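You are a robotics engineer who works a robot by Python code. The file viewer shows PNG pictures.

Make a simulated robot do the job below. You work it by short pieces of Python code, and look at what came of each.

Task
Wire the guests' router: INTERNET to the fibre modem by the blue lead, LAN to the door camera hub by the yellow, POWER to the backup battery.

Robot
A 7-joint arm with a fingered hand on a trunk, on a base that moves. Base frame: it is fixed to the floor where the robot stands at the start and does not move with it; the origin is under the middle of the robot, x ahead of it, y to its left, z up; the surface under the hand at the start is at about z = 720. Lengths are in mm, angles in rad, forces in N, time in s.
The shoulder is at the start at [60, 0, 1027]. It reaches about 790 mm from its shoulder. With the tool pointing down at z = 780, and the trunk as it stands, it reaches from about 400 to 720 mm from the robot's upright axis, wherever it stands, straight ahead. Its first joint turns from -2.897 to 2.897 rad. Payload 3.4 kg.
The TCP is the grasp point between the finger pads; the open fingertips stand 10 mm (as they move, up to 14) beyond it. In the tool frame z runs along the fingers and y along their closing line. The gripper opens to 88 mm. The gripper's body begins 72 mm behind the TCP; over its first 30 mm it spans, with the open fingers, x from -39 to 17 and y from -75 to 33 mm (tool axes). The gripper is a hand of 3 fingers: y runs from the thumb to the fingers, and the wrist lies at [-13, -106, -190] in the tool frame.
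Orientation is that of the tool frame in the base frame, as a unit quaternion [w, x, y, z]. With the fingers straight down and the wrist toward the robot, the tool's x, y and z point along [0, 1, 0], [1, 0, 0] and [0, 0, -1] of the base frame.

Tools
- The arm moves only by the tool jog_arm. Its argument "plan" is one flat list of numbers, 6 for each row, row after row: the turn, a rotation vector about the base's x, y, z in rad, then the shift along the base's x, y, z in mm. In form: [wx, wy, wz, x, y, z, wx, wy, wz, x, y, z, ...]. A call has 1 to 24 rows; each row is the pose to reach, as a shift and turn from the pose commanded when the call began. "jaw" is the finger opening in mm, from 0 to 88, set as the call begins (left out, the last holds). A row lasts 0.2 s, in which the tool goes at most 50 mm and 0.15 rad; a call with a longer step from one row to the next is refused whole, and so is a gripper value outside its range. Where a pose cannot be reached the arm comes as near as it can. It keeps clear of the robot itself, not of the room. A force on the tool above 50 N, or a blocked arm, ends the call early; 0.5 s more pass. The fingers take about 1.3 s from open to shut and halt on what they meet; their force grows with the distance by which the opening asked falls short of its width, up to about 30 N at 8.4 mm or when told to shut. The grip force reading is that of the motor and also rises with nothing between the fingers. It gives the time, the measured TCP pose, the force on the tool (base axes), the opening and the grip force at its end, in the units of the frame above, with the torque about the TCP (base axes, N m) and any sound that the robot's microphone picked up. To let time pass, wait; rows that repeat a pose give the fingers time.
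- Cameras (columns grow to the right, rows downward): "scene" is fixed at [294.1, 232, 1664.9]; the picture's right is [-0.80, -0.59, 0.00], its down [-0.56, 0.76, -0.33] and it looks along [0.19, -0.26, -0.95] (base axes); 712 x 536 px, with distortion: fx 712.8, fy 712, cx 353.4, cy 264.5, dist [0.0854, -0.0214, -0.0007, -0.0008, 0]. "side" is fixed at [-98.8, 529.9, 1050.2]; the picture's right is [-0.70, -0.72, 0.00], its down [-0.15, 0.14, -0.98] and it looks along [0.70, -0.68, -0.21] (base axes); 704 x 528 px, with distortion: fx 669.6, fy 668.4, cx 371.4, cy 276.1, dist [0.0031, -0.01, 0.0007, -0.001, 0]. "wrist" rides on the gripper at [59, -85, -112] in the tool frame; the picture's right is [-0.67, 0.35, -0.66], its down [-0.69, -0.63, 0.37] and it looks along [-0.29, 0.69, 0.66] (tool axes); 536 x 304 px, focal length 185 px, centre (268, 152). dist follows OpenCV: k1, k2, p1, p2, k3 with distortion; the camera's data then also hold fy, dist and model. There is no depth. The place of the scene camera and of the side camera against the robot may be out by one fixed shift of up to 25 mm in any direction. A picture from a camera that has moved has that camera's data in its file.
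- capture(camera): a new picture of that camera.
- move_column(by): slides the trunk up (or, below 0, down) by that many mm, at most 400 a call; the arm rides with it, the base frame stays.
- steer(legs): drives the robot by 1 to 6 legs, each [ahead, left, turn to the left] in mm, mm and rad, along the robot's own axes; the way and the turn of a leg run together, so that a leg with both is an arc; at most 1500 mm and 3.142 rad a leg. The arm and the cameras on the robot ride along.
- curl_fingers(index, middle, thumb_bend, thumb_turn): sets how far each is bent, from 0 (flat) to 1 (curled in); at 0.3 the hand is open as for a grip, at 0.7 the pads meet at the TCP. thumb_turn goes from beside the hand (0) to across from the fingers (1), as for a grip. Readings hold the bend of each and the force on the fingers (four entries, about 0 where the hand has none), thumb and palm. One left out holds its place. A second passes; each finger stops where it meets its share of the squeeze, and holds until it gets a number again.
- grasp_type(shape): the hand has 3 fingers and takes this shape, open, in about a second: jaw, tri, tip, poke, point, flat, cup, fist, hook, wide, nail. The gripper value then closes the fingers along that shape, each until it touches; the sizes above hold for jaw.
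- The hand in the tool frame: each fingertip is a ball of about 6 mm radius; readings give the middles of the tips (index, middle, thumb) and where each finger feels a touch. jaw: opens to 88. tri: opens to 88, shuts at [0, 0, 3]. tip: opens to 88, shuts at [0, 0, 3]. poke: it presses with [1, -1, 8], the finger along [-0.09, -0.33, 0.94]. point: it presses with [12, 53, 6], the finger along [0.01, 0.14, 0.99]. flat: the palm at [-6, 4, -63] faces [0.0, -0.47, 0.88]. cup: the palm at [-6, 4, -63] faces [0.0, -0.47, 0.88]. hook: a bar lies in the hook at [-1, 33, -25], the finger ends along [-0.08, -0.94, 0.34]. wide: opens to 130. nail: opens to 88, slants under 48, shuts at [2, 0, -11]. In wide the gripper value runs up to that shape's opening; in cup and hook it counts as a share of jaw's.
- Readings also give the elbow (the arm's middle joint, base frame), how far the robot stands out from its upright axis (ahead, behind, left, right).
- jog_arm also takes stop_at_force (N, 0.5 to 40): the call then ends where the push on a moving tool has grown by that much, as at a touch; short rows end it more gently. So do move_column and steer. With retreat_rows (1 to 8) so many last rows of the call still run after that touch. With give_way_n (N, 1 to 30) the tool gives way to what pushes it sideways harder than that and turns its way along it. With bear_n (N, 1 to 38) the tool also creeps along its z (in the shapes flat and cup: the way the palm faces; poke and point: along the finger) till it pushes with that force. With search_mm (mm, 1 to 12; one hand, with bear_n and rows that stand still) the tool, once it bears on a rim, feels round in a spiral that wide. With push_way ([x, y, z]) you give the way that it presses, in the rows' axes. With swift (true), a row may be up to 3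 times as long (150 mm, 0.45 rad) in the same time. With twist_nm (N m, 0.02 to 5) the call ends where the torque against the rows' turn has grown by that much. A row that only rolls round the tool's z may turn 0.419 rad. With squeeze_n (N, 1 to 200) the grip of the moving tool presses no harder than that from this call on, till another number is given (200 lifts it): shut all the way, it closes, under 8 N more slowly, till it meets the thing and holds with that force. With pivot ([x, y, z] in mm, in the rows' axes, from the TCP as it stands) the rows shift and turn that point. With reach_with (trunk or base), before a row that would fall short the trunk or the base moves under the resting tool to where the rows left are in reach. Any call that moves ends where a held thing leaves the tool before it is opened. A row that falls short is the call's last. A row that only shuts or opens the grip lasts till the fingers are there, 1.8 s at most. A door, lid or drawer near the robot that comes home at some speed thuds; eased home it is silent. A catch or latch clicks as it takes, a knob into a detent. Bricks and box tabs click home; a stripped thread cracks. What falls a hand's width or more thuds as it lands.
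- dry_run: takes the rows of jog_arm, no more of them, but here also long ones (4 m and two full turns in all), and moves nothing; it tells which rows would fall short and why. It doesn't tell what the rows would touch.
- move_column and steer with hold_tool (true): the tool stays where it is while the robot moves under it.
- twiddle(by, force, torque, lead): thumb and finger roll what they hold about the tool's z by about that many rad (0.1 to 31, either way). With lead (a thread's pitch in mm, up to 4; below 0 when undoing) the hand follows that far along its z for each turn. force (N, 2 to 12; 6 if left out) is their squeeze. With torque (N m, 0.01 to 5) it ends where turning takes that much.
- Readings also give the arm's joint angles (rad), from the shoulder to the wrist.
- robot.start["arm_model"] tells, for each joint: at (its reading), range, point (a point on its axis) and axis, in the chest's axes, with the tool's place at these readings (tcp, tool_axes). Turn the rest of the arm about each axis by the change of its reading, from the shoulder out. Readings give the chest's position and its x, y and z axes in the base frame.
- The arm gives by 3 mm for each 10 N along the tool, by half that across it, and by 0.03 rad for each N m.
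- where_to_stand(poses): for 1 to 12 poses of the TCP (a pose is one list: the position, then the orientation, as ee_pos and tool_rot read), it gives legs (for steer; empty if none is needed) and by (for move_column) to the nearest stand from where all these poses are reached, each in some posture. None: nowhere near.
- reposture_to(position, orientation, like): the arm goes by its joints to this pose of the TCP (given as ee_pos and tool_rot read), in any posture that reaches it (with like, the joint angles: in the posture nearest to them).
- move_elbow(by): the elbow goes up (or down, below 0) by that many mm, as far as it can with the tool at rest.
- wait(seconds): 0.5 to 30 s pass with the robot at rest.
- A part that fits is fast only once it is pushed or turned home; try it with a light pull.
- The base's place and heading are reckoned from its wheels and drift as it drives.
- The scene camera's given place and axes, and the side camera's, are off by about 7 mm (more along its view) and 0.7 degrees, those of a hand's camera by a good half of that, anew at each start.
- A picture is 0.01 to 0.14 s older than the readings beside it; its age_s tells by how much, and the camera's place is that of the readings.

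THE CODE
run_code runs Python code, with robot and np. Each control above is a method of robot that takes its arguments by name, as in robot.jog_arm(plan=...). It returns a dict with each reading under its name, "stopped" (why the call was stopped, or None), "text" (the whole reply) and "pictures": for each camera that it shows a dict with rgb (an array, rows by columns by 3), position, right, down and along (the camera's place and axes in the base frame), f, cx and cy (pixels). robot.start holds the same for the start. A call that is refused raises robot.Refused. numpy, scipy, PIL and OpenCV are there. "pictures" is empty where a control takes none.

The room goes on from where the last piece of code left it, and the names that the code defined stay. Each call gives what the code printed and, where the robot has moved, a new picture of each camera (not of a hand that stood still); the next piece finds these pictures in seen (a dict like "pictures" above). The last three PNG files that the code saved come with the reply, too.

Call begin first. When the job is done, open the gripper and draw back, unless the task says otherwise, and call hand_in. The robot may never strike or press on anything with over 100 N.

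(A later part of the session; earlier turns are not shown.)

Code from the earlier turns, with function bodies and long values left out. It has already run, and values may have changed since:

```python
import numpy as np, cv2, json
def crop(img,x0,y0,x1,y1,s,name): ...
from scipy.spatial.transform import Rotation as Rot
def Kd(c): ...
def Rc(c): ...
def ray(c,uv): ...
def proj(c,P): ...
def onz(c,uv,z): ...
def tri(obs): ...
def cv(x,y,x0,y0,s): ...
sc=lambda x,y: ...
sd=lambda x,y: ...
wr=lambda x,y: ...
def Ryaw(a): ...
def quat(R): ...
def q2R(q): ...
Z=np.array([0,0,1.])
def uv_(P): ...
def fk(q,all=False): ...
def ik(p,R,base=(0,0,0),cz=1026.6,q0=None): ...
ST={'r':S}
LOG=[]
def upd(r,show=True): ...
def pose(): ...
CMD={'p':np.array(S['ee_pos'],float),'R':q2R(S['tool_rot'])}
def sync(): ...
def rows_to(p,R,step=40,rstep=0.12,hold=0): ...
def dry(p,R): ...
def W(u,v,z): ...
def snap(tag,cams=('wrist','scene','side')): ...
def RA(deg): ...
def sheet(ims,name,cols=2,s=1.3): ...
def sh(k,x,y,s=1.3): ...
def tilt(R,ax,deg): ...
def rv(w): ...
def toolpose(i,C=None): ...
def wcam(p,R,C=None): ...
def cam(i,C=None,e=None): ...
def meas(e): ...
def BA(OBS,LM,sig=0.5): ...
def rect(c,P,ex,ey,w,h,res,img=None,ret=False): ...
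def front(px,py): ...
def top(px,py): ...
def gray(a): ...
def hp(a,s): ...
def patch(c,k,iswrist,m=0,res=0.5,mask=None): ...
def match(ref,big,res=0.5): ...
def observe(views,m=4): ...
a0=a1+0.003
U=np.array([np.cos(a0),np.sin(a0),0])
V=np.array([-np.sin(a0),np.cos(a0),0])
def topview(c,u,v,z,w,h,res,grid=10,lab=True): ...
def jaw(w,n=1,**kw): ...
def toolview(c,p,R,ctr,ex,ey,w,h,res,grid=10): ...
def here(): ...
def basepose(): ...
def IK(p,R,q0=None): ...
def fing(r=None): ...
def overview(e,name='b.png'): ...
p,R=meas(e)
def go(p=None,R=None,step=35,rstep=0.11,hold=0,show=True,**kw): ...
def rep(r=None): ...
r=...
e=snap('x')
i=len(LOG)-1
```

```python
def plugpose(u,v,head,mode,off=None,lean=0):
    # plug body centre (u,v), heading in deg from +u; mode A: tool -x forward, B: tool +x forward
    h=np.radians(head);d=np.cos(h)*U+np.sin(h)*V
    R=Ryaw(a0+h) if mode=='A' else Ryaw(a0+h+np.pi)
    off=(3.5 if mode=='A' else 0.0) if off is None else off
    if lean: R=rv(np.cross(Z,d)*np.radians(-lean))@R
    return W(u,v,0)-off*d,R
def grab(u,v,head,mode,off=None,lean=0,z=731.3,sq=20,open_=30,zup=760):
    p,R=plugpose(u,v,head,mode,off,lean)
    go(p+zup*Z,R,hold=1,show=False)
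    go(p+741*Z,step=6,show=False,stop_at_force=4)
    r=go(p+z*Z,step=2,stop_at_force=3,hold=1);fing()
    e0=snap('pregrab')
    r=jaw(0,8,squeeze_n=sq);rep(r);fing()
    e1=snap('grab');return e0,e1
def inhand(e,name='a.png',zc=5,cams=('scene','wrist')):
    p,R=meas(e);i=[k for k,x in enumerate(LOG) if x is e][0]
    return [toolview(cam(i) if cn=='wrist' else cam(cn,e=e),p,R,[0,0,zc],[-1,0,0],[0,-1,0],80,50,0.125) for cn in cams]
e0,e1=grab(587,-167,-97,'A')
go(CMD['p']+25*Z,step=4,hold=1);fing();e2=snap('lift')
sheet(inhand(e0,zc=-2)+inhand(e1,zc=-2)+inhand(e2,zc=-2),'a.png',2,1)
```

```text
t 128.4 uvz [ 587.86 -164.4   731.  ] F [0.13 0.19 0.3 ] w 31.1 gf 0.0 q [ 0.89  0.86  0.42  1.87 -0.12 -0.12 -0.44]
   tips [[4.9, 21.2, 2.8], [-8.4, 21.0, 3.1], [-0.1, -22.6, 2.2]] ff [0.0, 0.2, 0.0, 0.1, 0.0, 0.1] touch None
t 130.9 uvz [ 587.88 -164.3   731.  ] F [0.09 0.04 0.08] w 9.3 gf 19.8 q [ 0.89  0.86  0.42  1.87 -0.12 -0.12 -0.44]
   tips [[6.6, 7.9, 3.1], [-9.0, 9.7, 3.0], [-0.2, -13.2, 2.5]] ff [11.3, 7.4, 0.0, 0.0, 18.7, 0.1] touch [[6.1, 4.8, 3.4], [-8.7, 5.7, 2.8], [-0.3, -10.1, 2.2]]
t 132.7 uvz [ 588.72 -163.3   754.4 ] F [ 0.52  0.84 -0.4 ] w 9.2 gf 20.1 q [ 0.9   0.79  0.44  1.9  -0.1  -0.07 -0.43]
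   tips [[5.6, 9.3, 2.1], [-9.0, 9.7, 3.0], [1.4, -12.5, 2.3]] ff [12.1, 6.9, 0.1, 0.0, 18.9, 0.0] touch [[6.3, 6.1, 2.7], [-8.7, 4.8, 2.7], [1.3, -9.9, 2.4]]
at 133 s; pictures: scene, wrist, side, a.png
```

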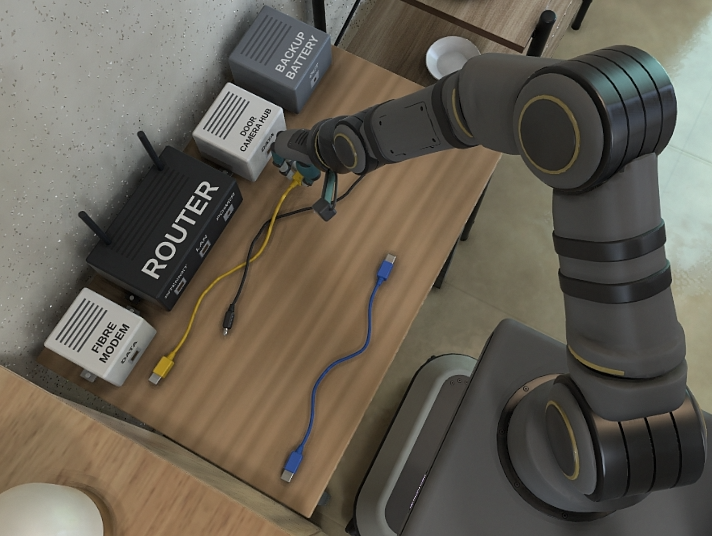

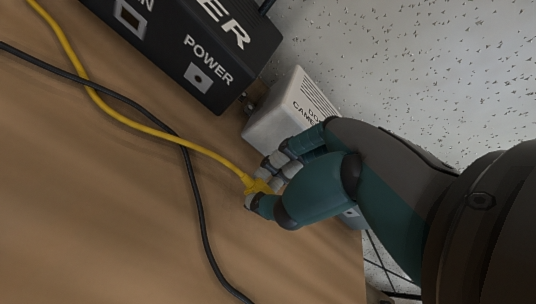

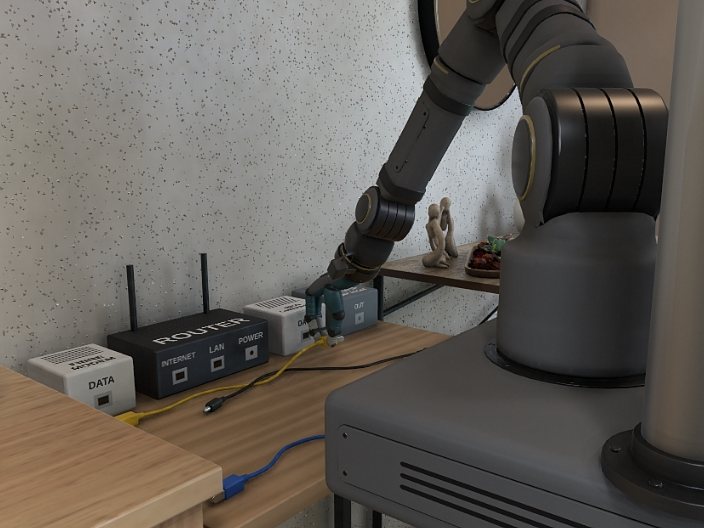

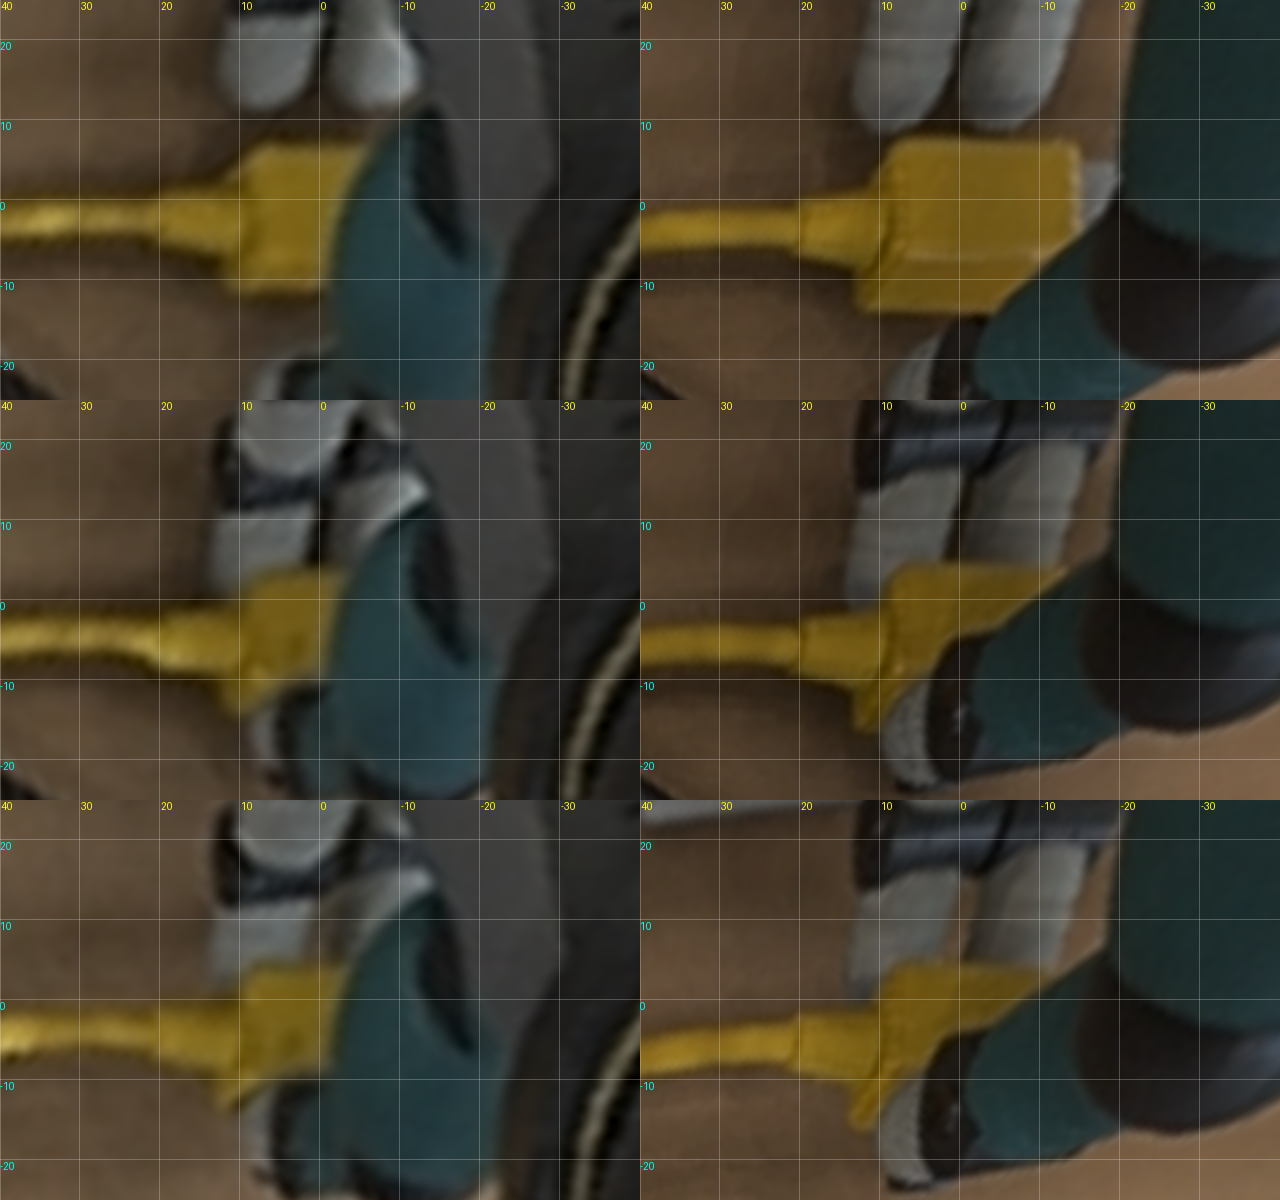

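```python
go(W(575,-160,765),step=8,show=False)
go(W(505,-122,760),RA(-40),step=8,rstep=0.06,hold=1);fing()
r=go(W(505,-122,731.5),step=3,stop_at_force=3)
jaw(30,5)
go(W(505,-122,800),step=15)
go(W(540,0,830),RA(0))
e=snap('x');overview(e)
```

```text
t 136.0 uvz [ 504.74 -122.68  759.9 ] F [ 0.77 -0.3   0.7 ] w 9.1 gf 19.9 q [ 0.34  0.52  0.02  2.33  0.68 -0.39 -0.33]
   tips [[5.6, 9.3, 2.1], [-9.0, 8.6, 3.6], [2.4, -12.9, 1.4]] ff [12.2, 6.8, 0.0, 0.1, 18.9, 0.1] touch [[5.7, 5.6, 3.3], [-9.8, 5.0, 3.0], [0.7, -10.1, 1.8]]
t 138.6 uvz [ 505.52 -122.08  732.7 ] F [-0.59 -0.63  1.4 ] w 7.7 gf 20.2 q [ 0.38  0.63  0.06  2.29  0.6  -0.47 -0.26]
t 142.3 uvz [ 504.95 -120.29  800.7 ] F [-0.23  0.54 -1.5 ] w 31.1 gf 0.1 q [ 0.21  0.35 -0.11  2.36  0.88 -0.27 -0.51]
t 144.3 uvz [539.84   0.27 828.4 ] F [ 0.6  -0.79 -0.6 ] w 31.1 gf 0.2 q [ 0.51  0.29  0.39  2.34  0.19 -0.12 -0.34]
at 144 s; pictures: scene, wrist, side, b.png
```

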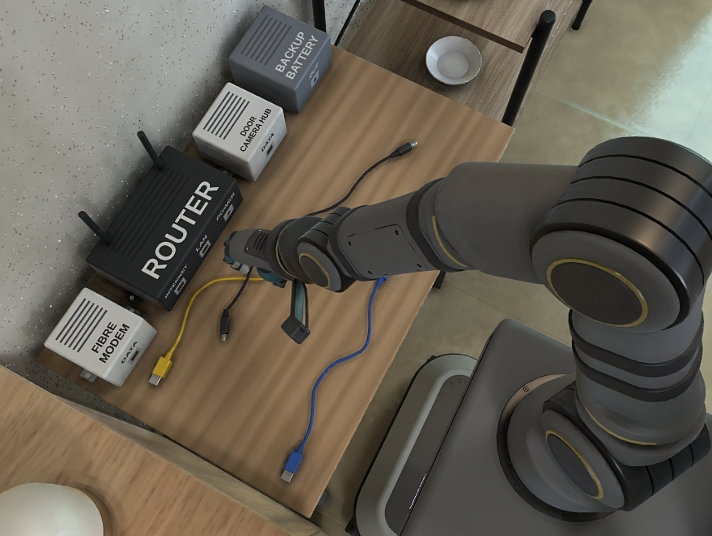

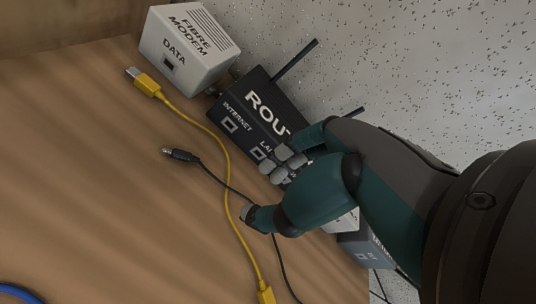

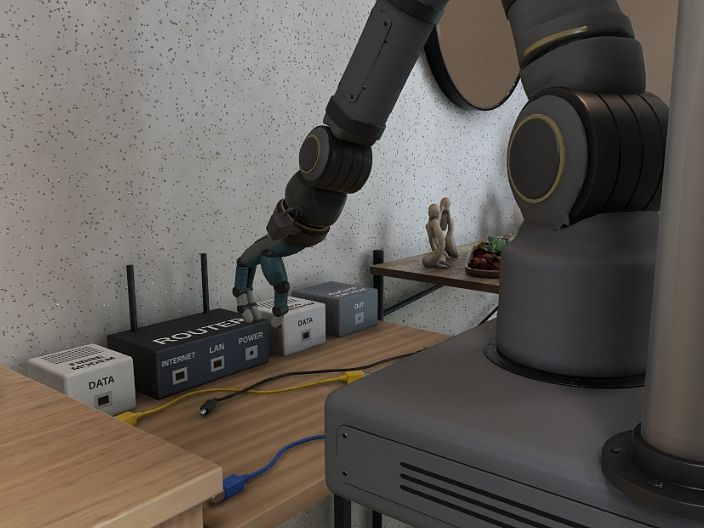

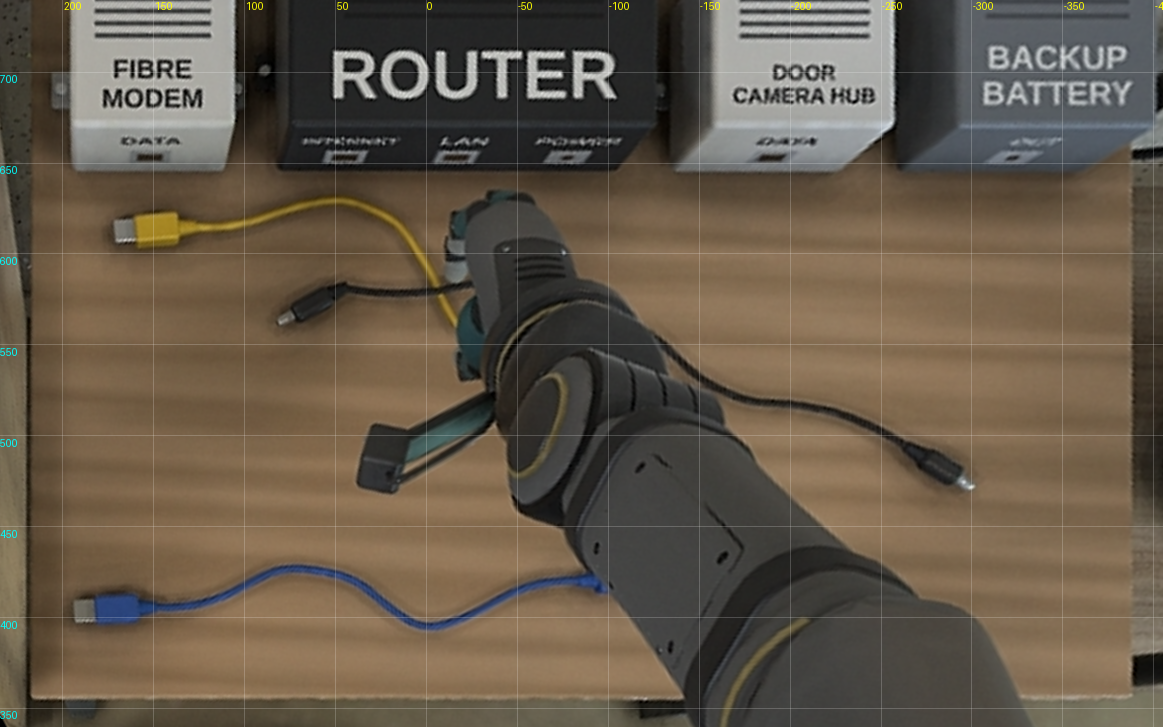

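```python
p,R=plugpose(572,63,121,'B')
go(p+775*Z,R,hold=2)
e=snap('x');i=len(LOG)-1
sheet([topview(cam('scene',e=LOG[i-1]),572,60,728,80,50,0.125),topview(cam(i-1),572,60,728,80,50,0.125),topview(cam(i),572,60,728,80,50,0.125)],'a.png',2,1)
```

```text
t 146.0 uvz [571.34  62.66 773.  ] F [0.15 0.32 0.45] w 31.1 gf 0.0 q [ 0.73  0.73  0.7   2.09 -0.26 -0.04 -0.55]
at 146 s; pictures: scene, wrist, side, a.png
```

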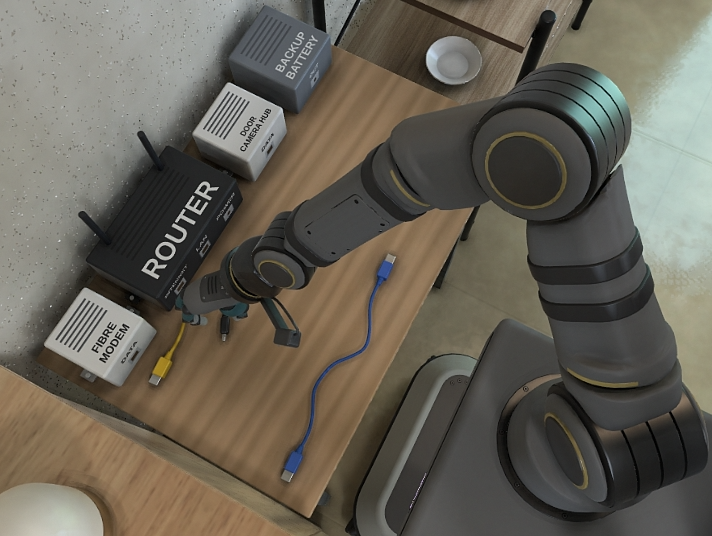

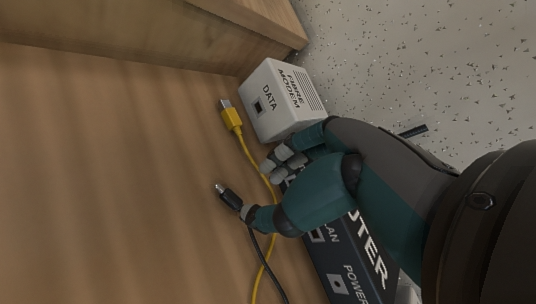

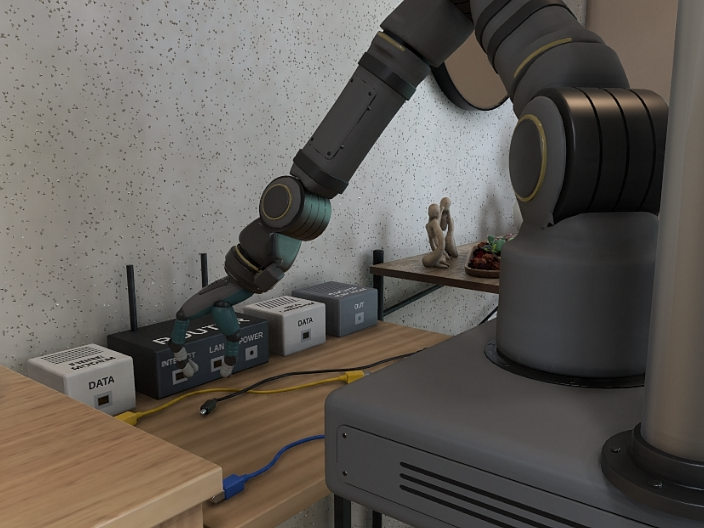

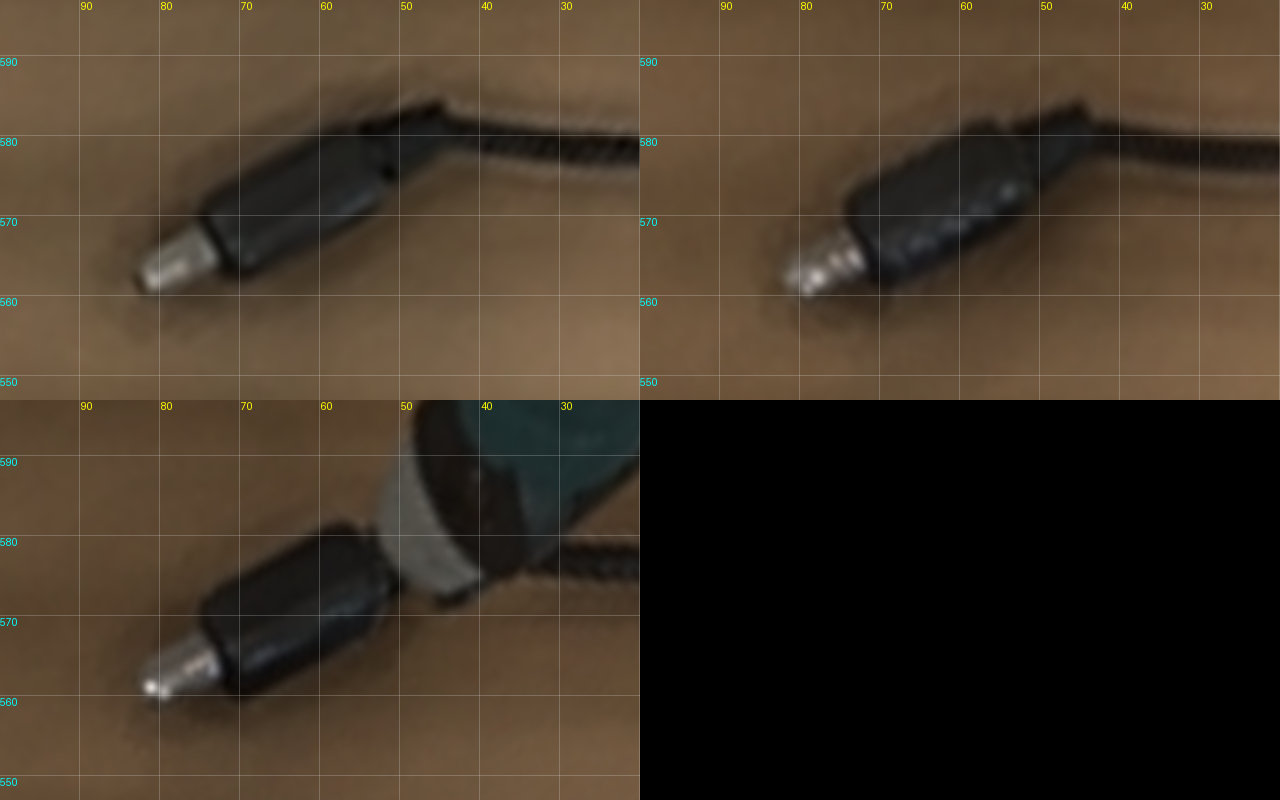

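```python
e0,e1=grab(571.3,63,118,'B',off=-1.5)
go(CMD['p']+25*Z,step=4,hold=1);fing();e2=snap('lift')
go(W(575,0,810),RA(10),step=12,show=False)
go(W(590,-75,810),RA(-40),step=10,rstep=0.07,hold=1);fing()
e3=snap('x')
sheet(inhand(e0)+inhand(e2)+inhand(e3),'a.png',2,1);overview(e3)
```

```text
t 149.4 uvz [570.93  64.93 730.3 ] F [-0.77  1.01  0.2 ] w 31.1 gf 0.0 q [ 0.6   0.83  0.56  2.07 -0.23 -0.17 -0.54]
   tips [[5.2, 21.1, 3.0], [-8.9, 20.9, 3.0], [0.3, -22.7, 1.6]] ff [0.1, 0.1, 0.1, 0.0, 0.1, 0.0] touch None
t 152.0 uvz [570.95  65.03 730.5 ] F [0.13 0.   0.88] w 4.2 gf 19.6 q [ 0.6   0.83  0.56  2.07 -0.23 -0.17 -0.54]
   tips [[4.4, 5.6, 3.1], [-9.3, 8.9, 3.0], [-0.5, -12.4, 1.6]] ff [13.8, 6.1, 0.0, 0.1, 19.3, 0.1] touch [[5.3, 3.0, 4.4], [-9.0, 4.4, 3.3], [-0.6, -7.9, 1.1]]
t 153.9 uvz [571.36  64.37 756.7 ] F [-0.11 -0.79  0.  ] w 3.6 gf 19.8 q [ 0.64  0.75  0.61  2.1  -0.22 -0.12 -0.52]
   tips [[4.4, 5.6, 3.1], [-8.9, 6.9, 3.4], [0.8, -12.0, 2.0]] ff [14.1, 5.0, 0.0, 0.0, 19.0, 0.0] touch [[4.5, 3.0, 4.7], [-8.8, 3.0, 2.7], [0.8, -9.5, 2.0]]
t 158.9 uvz [590.79 -73.29 809.2 ] F [ 0.17  0.48 -0.6 ] w 3.7 gf 20.4 q [-0.65  0.72 -0.86  2.05  0.85  0.11 -0.04]
   tips [[5.6, 5.8, 4.5], [-8.3, 6.7, 3.1], [0.8, -12.0, 2.0]] ff [14.0, 5.0, 0.0, 0.0, 19.1, 0.0] touch [[6.0, 2.9, 3.2], [-8.9, 4.3, 2.7], [0.8, -9.5, 3.4]]
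at 159 s; pictures: scene, wrist, side, a.png, b.png
```

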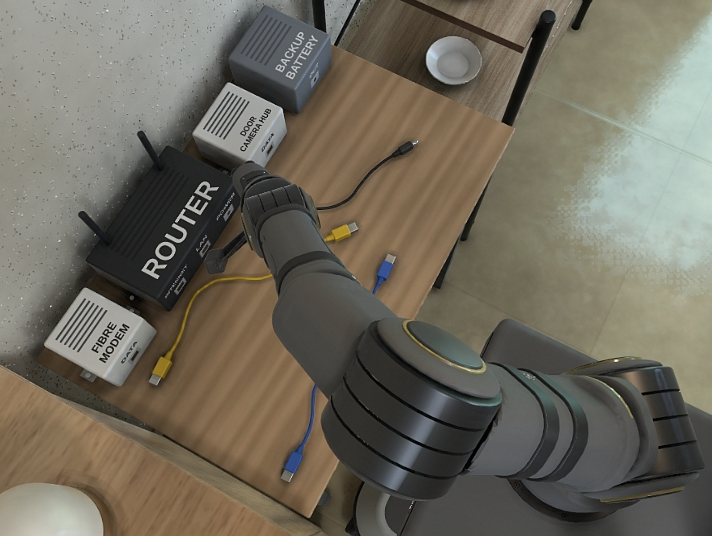

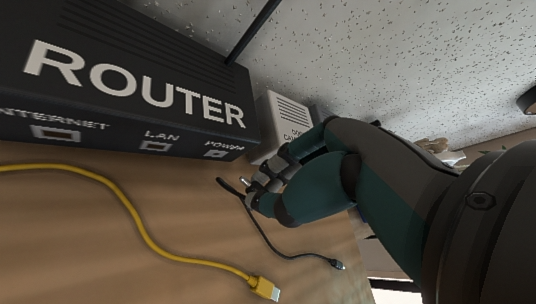

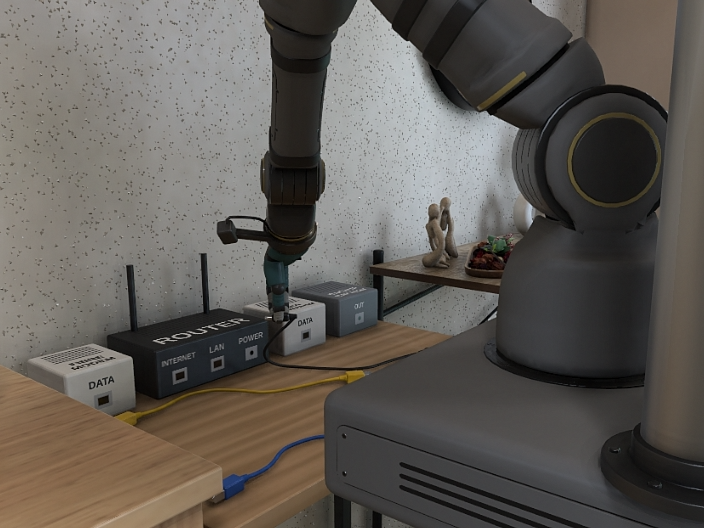

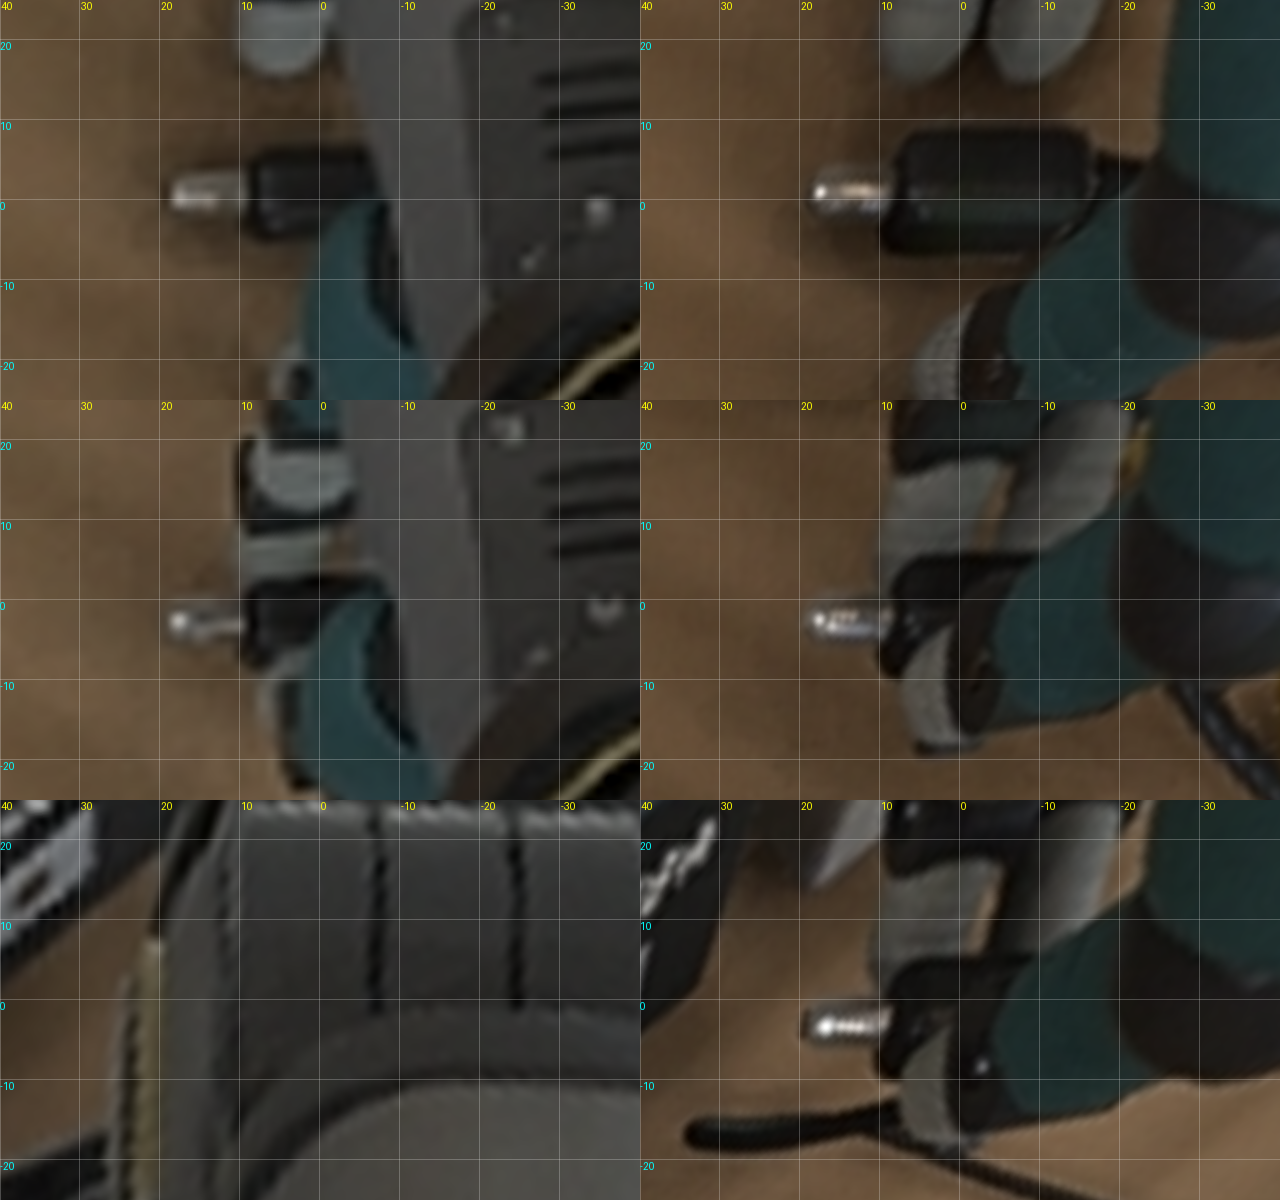

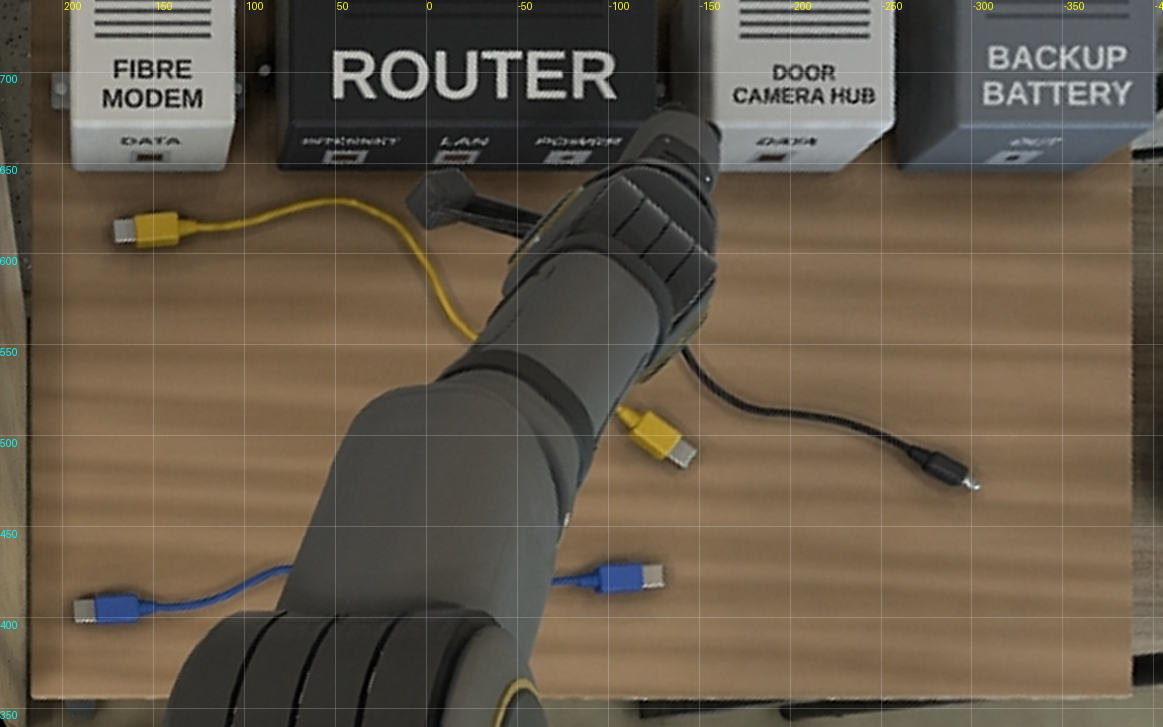

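```python
go(W(560,-120,880),RA(-20),step=12,show=False)
go(W(470,-110,900),RA(0),step=12,hold=1);fing()
e=snap('x');overview(e,'a.png')
print(dry(W(458,55,735),RA(0)))
print(IK(W(458,55,735),RA(0)))
```

```text
t 163.7 uvz [ 470.55 -109.66  899.9 ] F [ 0.46 -0.36  0.7 ] w 3.1 gf 20.2 q [ 0.5  -0.06 -0.1   2.43  1.05  0.39 -1.49]
   tips [[5.6, 5.8, 4.5], [-10.0, 7.2, 3.4], [0.8, -12.0, 2.0]] ff [15.3, 5.2, 0.1, 0.0, 20.3, 0.1] touch [[6.5, 2.6, 3.7], [-9.9, 3.2, 3.5], [1.1, -9.1, 2.9]]
would fall short: row 3, 4, 5, 6 (row 3: joint 4 at its end (1 is at the shoulder); short by 40.0 mm and 0.0 rad; the last pose is in reach with the trunk moved by 50.0 mm; with reach_with the robot looks for a place from which the rows are in reach)
fingertips at the last pose, as now bent (base frame): [[452.0, 122.0, 731.0], [456.0, 106.0, 732.0], [435.0, 114.0, 733.0]]
(array([ 0.57,  0.65,  0.59,  2.57,  0.38, -0.69, -0.56]), np.float64(1.2792025615201492))
at 164 s; pictures: scene, wrist, side, a.png
```

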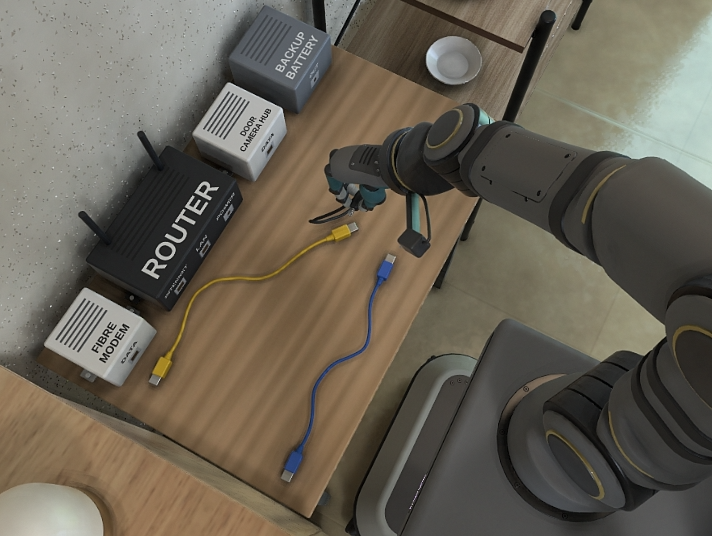

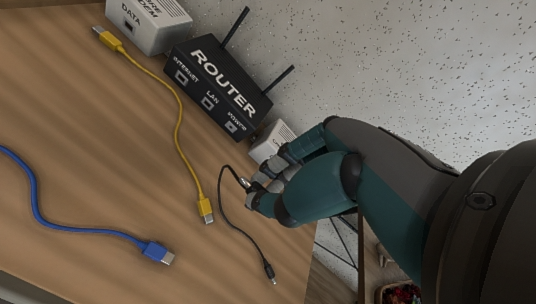

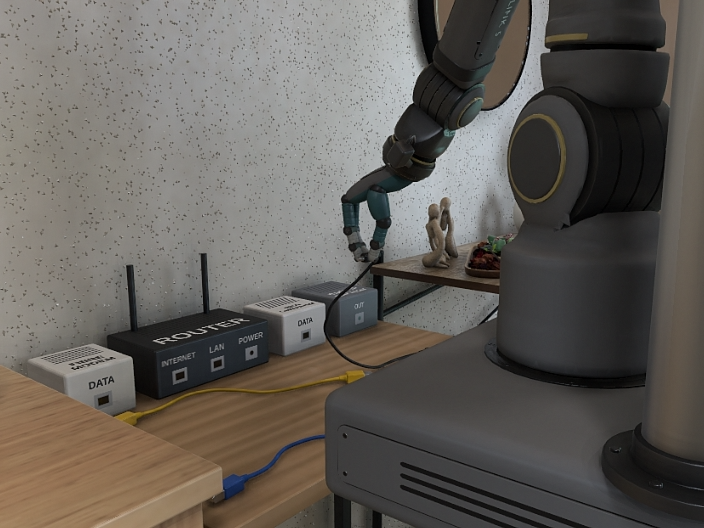

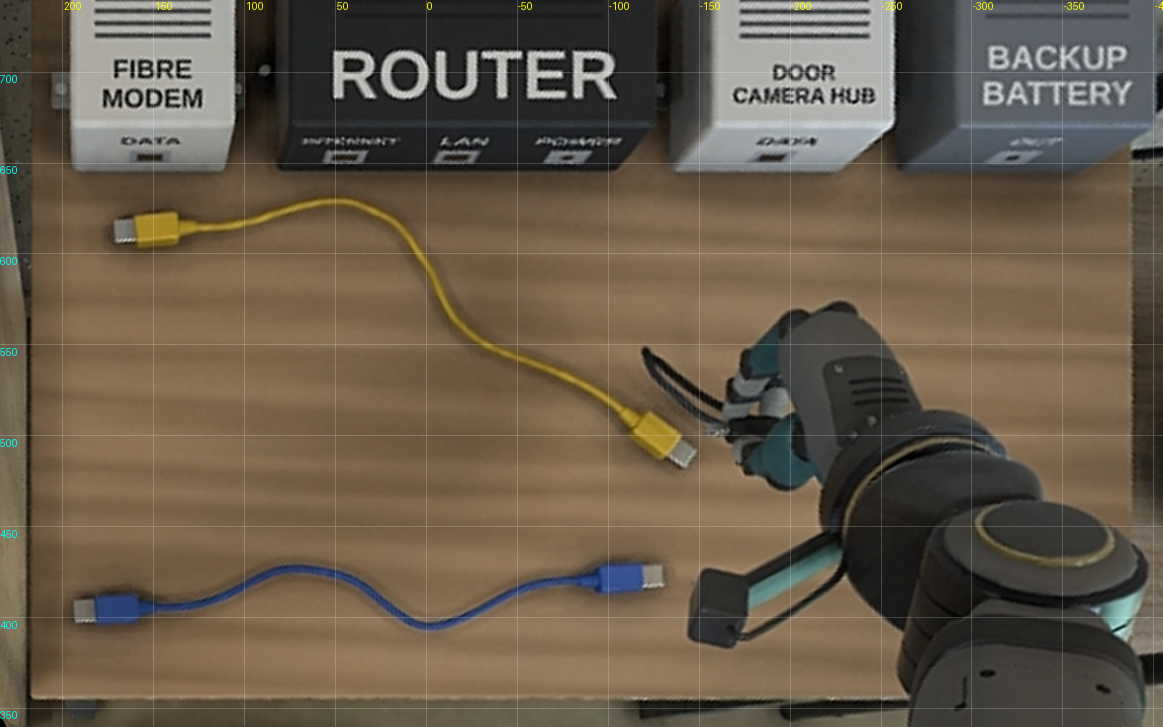

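```python
r=upd(robot.move_column(by=80,hold_tool=True));sync();rep();print(r['trunk travel left (down, up)'])
t=dry(W(450,30,790),RA(25));print(t)
if t.startswith('every'):
    go(W(450,30,790),RA(25),step=12,hold=1);fing()
e=snap('x');overview(e,'a.png')
```

```text
t 165.6 pos [482.  -47.7 899.3] F [-0.6 -0.2 -0.5] M [ 0.04  0.01 -0.02] w 2.8 gf 19.7 stop: None
t 165.6 uvz [ 471.51 -110.8   899.3 ] F [-0.62 -0.12 -0.5 ] w 2.8 gf 19.7 q [ 0.45  0.23 -0.14  2.46  1.88  0.39 -2.36]
[-580.0, 10.0]
every row is in reach
fingertips at the last pose, as now bent (base frame): [[443.0, 98.0, 786.0], [452.0, 85.0, 787.0], [430.0, 84.0, 788.0]]
t 169.0 uvz [449.17  30.78 789.3 ] F [0.13 0.19 0.6 ] w 3.3 gf 20.0 q [-0.08  0.68 -0.26  2.5   2.46  0.75 -2.96]
   tips [[5.5, 5.2, 3.7], [-8.1, 7.5, 4.6], [0.1, -11.9, 2.1]] ff [14.1, 5.6, 0.1, 0.0, 19.9, 0.1] touch [[6.3, 3.5, 3.5], [-8.7, 4.3, 3.1], [0.6, -9.3, 3.4]]
at 169 s; pictures: scene, wrist, side, a.png
```

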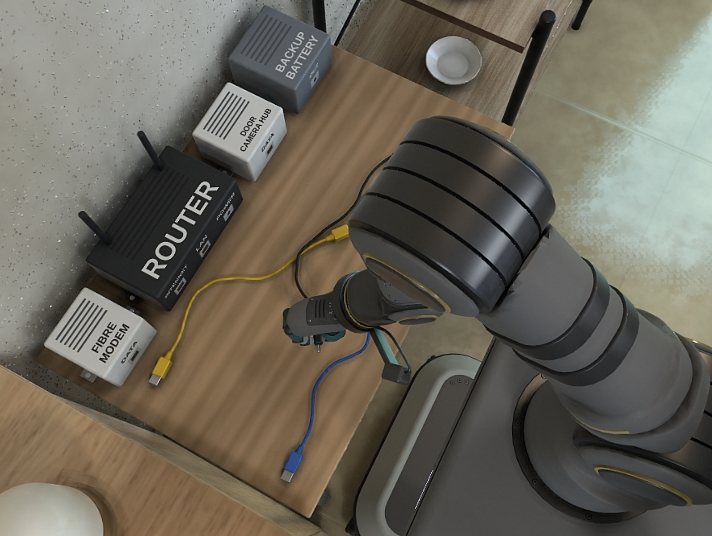

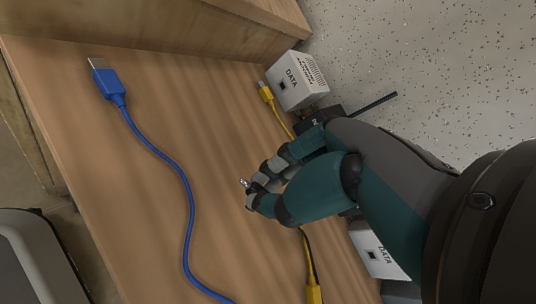

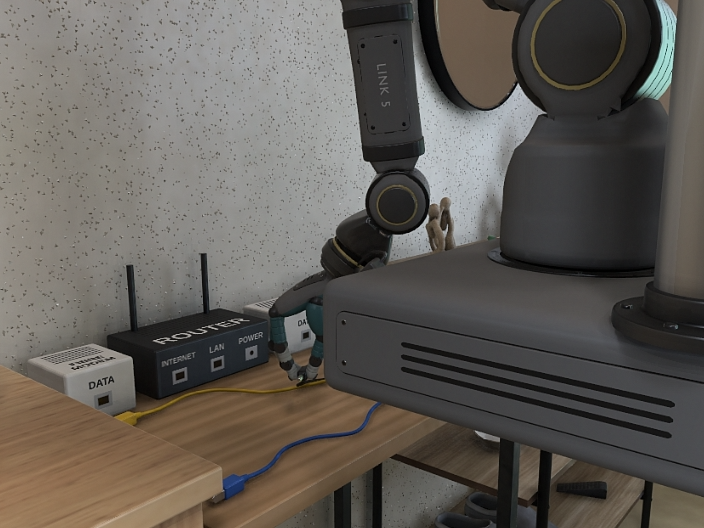

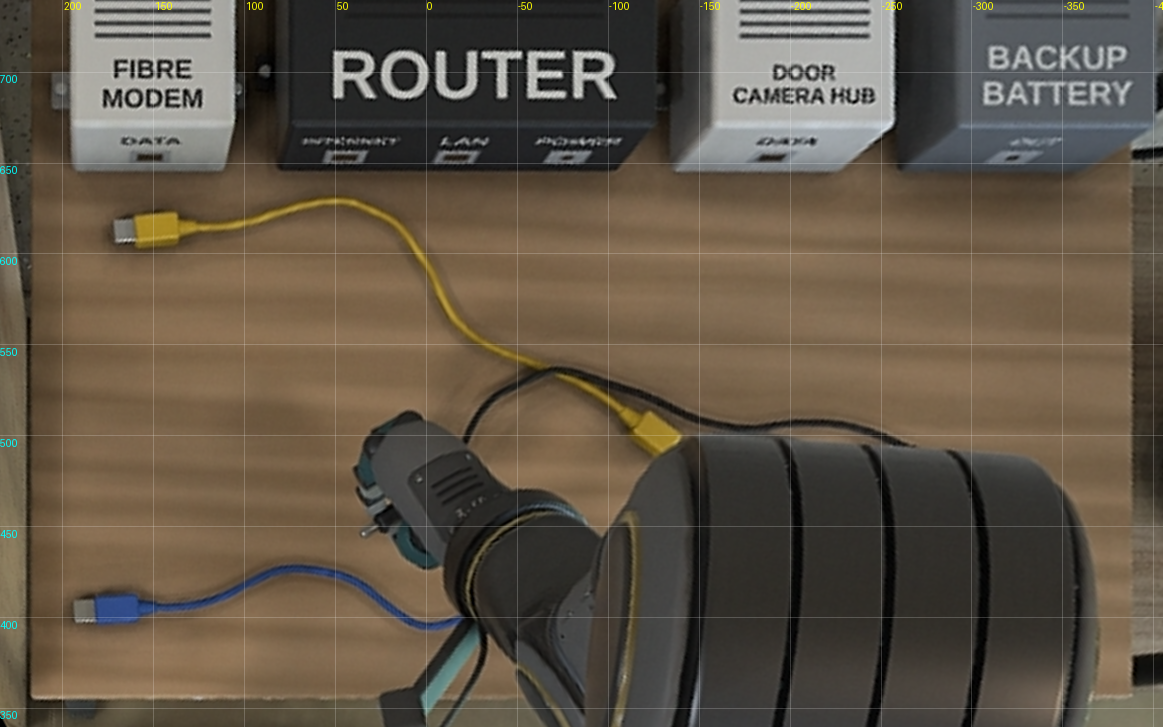

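```python
go(W(490,0,860),RA(10),step=12,show=False)
go(W(570,-40,860),RA(-10),step=12)
r=upd(robot.move_column(by=-80,hold_tool=True));sync();rep();print(r['trunk travel left (down, up)'])
go(W(598,-30,815),RA(-15),step=10,hold=1);fing()
e=snap('x');overview(e,'a.png')
```

```text
t 173.1 uvz [569.32 -39.77 860.2 ] F [ 0.61  0.83 -0.8 ] w 3.3 gf 19.6 q [-0.21  0.56 -0.41  2.18  2.53  0.24 -2.38]
t 174.8 pos [569.7  35.7 861.6] F [-1.4 -0.7  0.6] M [0.   0.01 0.01] w 2.8 gf 20.3 stop: None
t 174.8 uvz [569.44 -39.68 861.6 ] F [-1.48 -0.51  0.6 ] w 2.8 gf 20.3 q [ 0.35  0.26  0.17  2.2   2.26 -0.07 -2.28]
[-500.0, 90.0]
t 176.7 uvz [597.68 -29.11 815.5 ] F [-0.19  0.13  0.2 ] w 3.0 gf 19.7 q [-0.31  0.52 -0.46  2.09  2.35  0.09 -2.07]
   tips [[5.5, 5.2, 3.7], [-8.8, 6.9, 3.3], [1.1, -12.7, 2.7]] ff [14.7, 5.3, 0.1, 0.1, 20.1, 0.1] touch [[5.1, 2.9, 4.4], [-9.0, 3.7, 3.2], [1.4, -9.0, 2.3]]
at 177 s; pictures: scene, wrist, side, a.png
```

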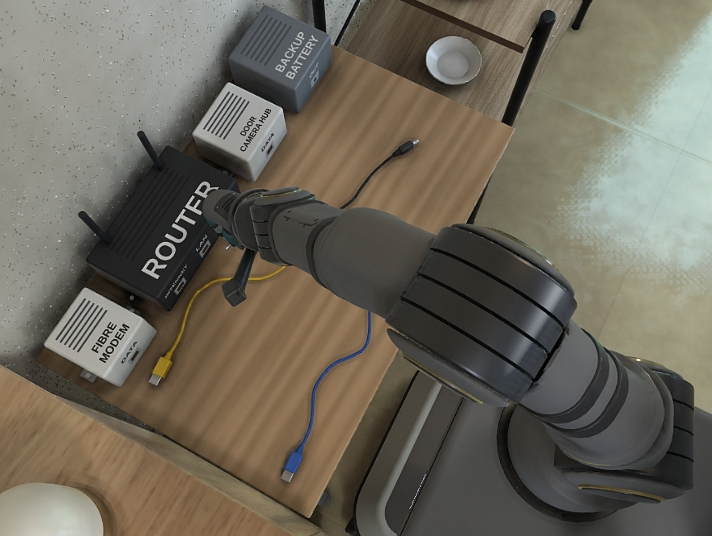

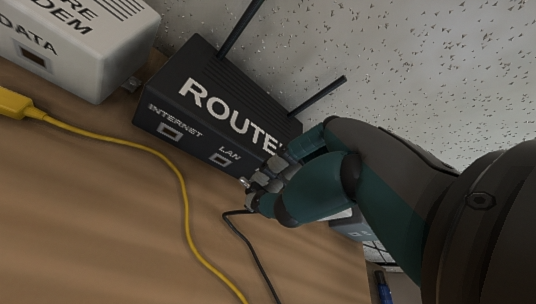

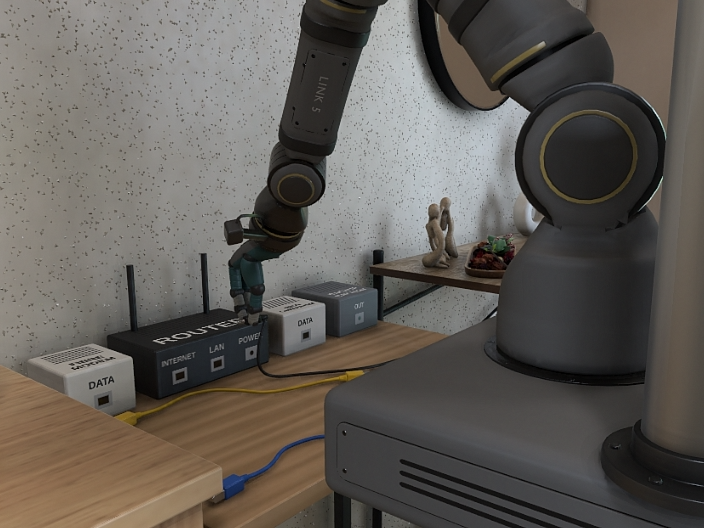

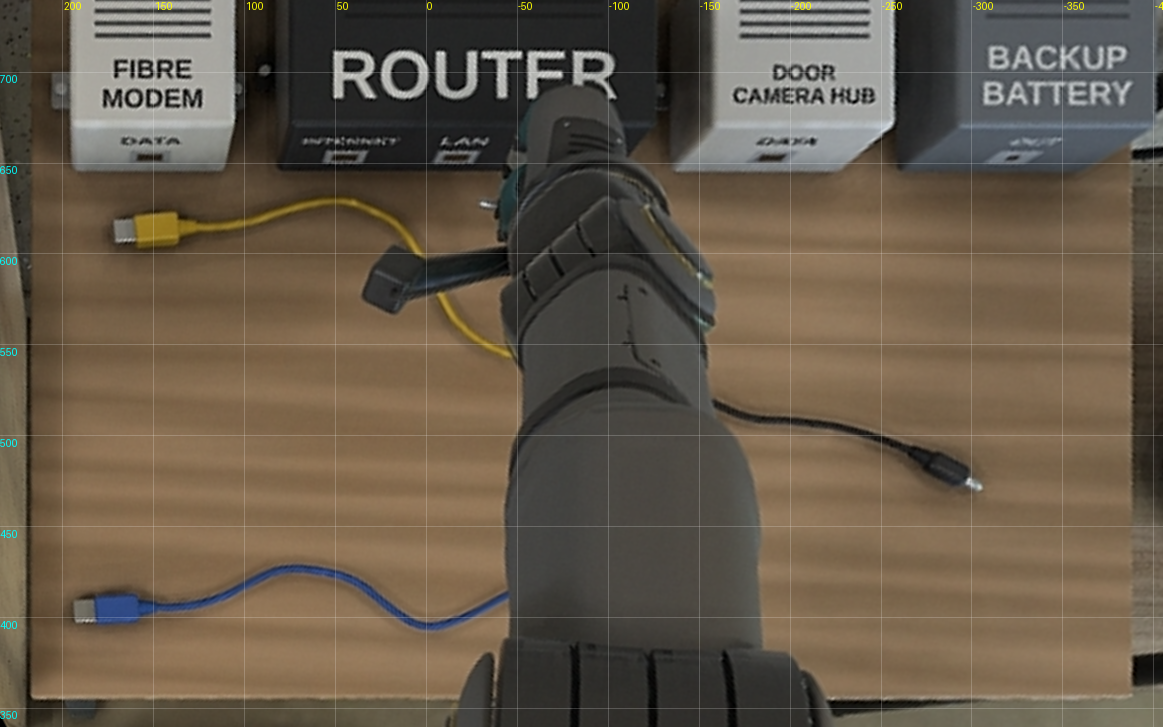

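```python
go(W(590,15,765),RA(-10),step=8,stop_at_force=5)
go(W(590,10,745),RA(-10),step=5,stop_at_force=5)
e1=snap('x')
go(W(590,-40,742),RA(-10),step=5,stop_at_force=5)
e2=snap('x')
go(W(588,-85,738),RA(-10),step=5,stop_at_force=5);fing()
e=snap('x');overview(e,'a.png')
sheet([e1['wrist']['rgb'],e2['wrist']['rgb'],e1['side']['rgb'][224:528,0:536],e2['side']['rgb'][224:528,0:536]],'b.png')
```

```text
t 180.2 uvz [589.83  15.82 765.8 ] F [-0.4  -0.75 -0.1 ] w 3.7 gf 20.2 q [-0.54  0.7  -0.59  2.1   2.56  0.25 -2.14]
t 181.6 uvz [589.29  11.05 744.5 ] F [ 0.26 -0.34  1.1 ] w 3.6 gf 20.2 q [-0.54  0.79 -0.6   2.09  2.58  0.31 -2.13]
t 184.3 uvz [589.97 -38.48 742.  ] F [-0.42 -0.15 -0.5 ] w 2.4 gf 20.1 q [-0.39  0.81 -0.59  2.07  2.45  0.38 -2.11]
t 188.9 uvz [586.21 -85.79 738.3 ] F [-0.17 -0.48  0.8 ] w 2.4 gf 19.8 q [-0.24  0.83 -0.57  2.03  2.33  0.44 -2.11]
   tips [[5.5, 5.2, 3.7], [-8.1, 7.3, 3.4], [0.8, -12.9, 2.8]] ff [13.1, 7.0, 0.0, 0.0, 20.0, 0.1] touch [[6.0, 1.9, 4.4], [-7.8, 3.1, 4.7], [1.0, -8.6, 2.6]]
at 189 s; pictures: scene, wrist, side, a.png, b.png
```

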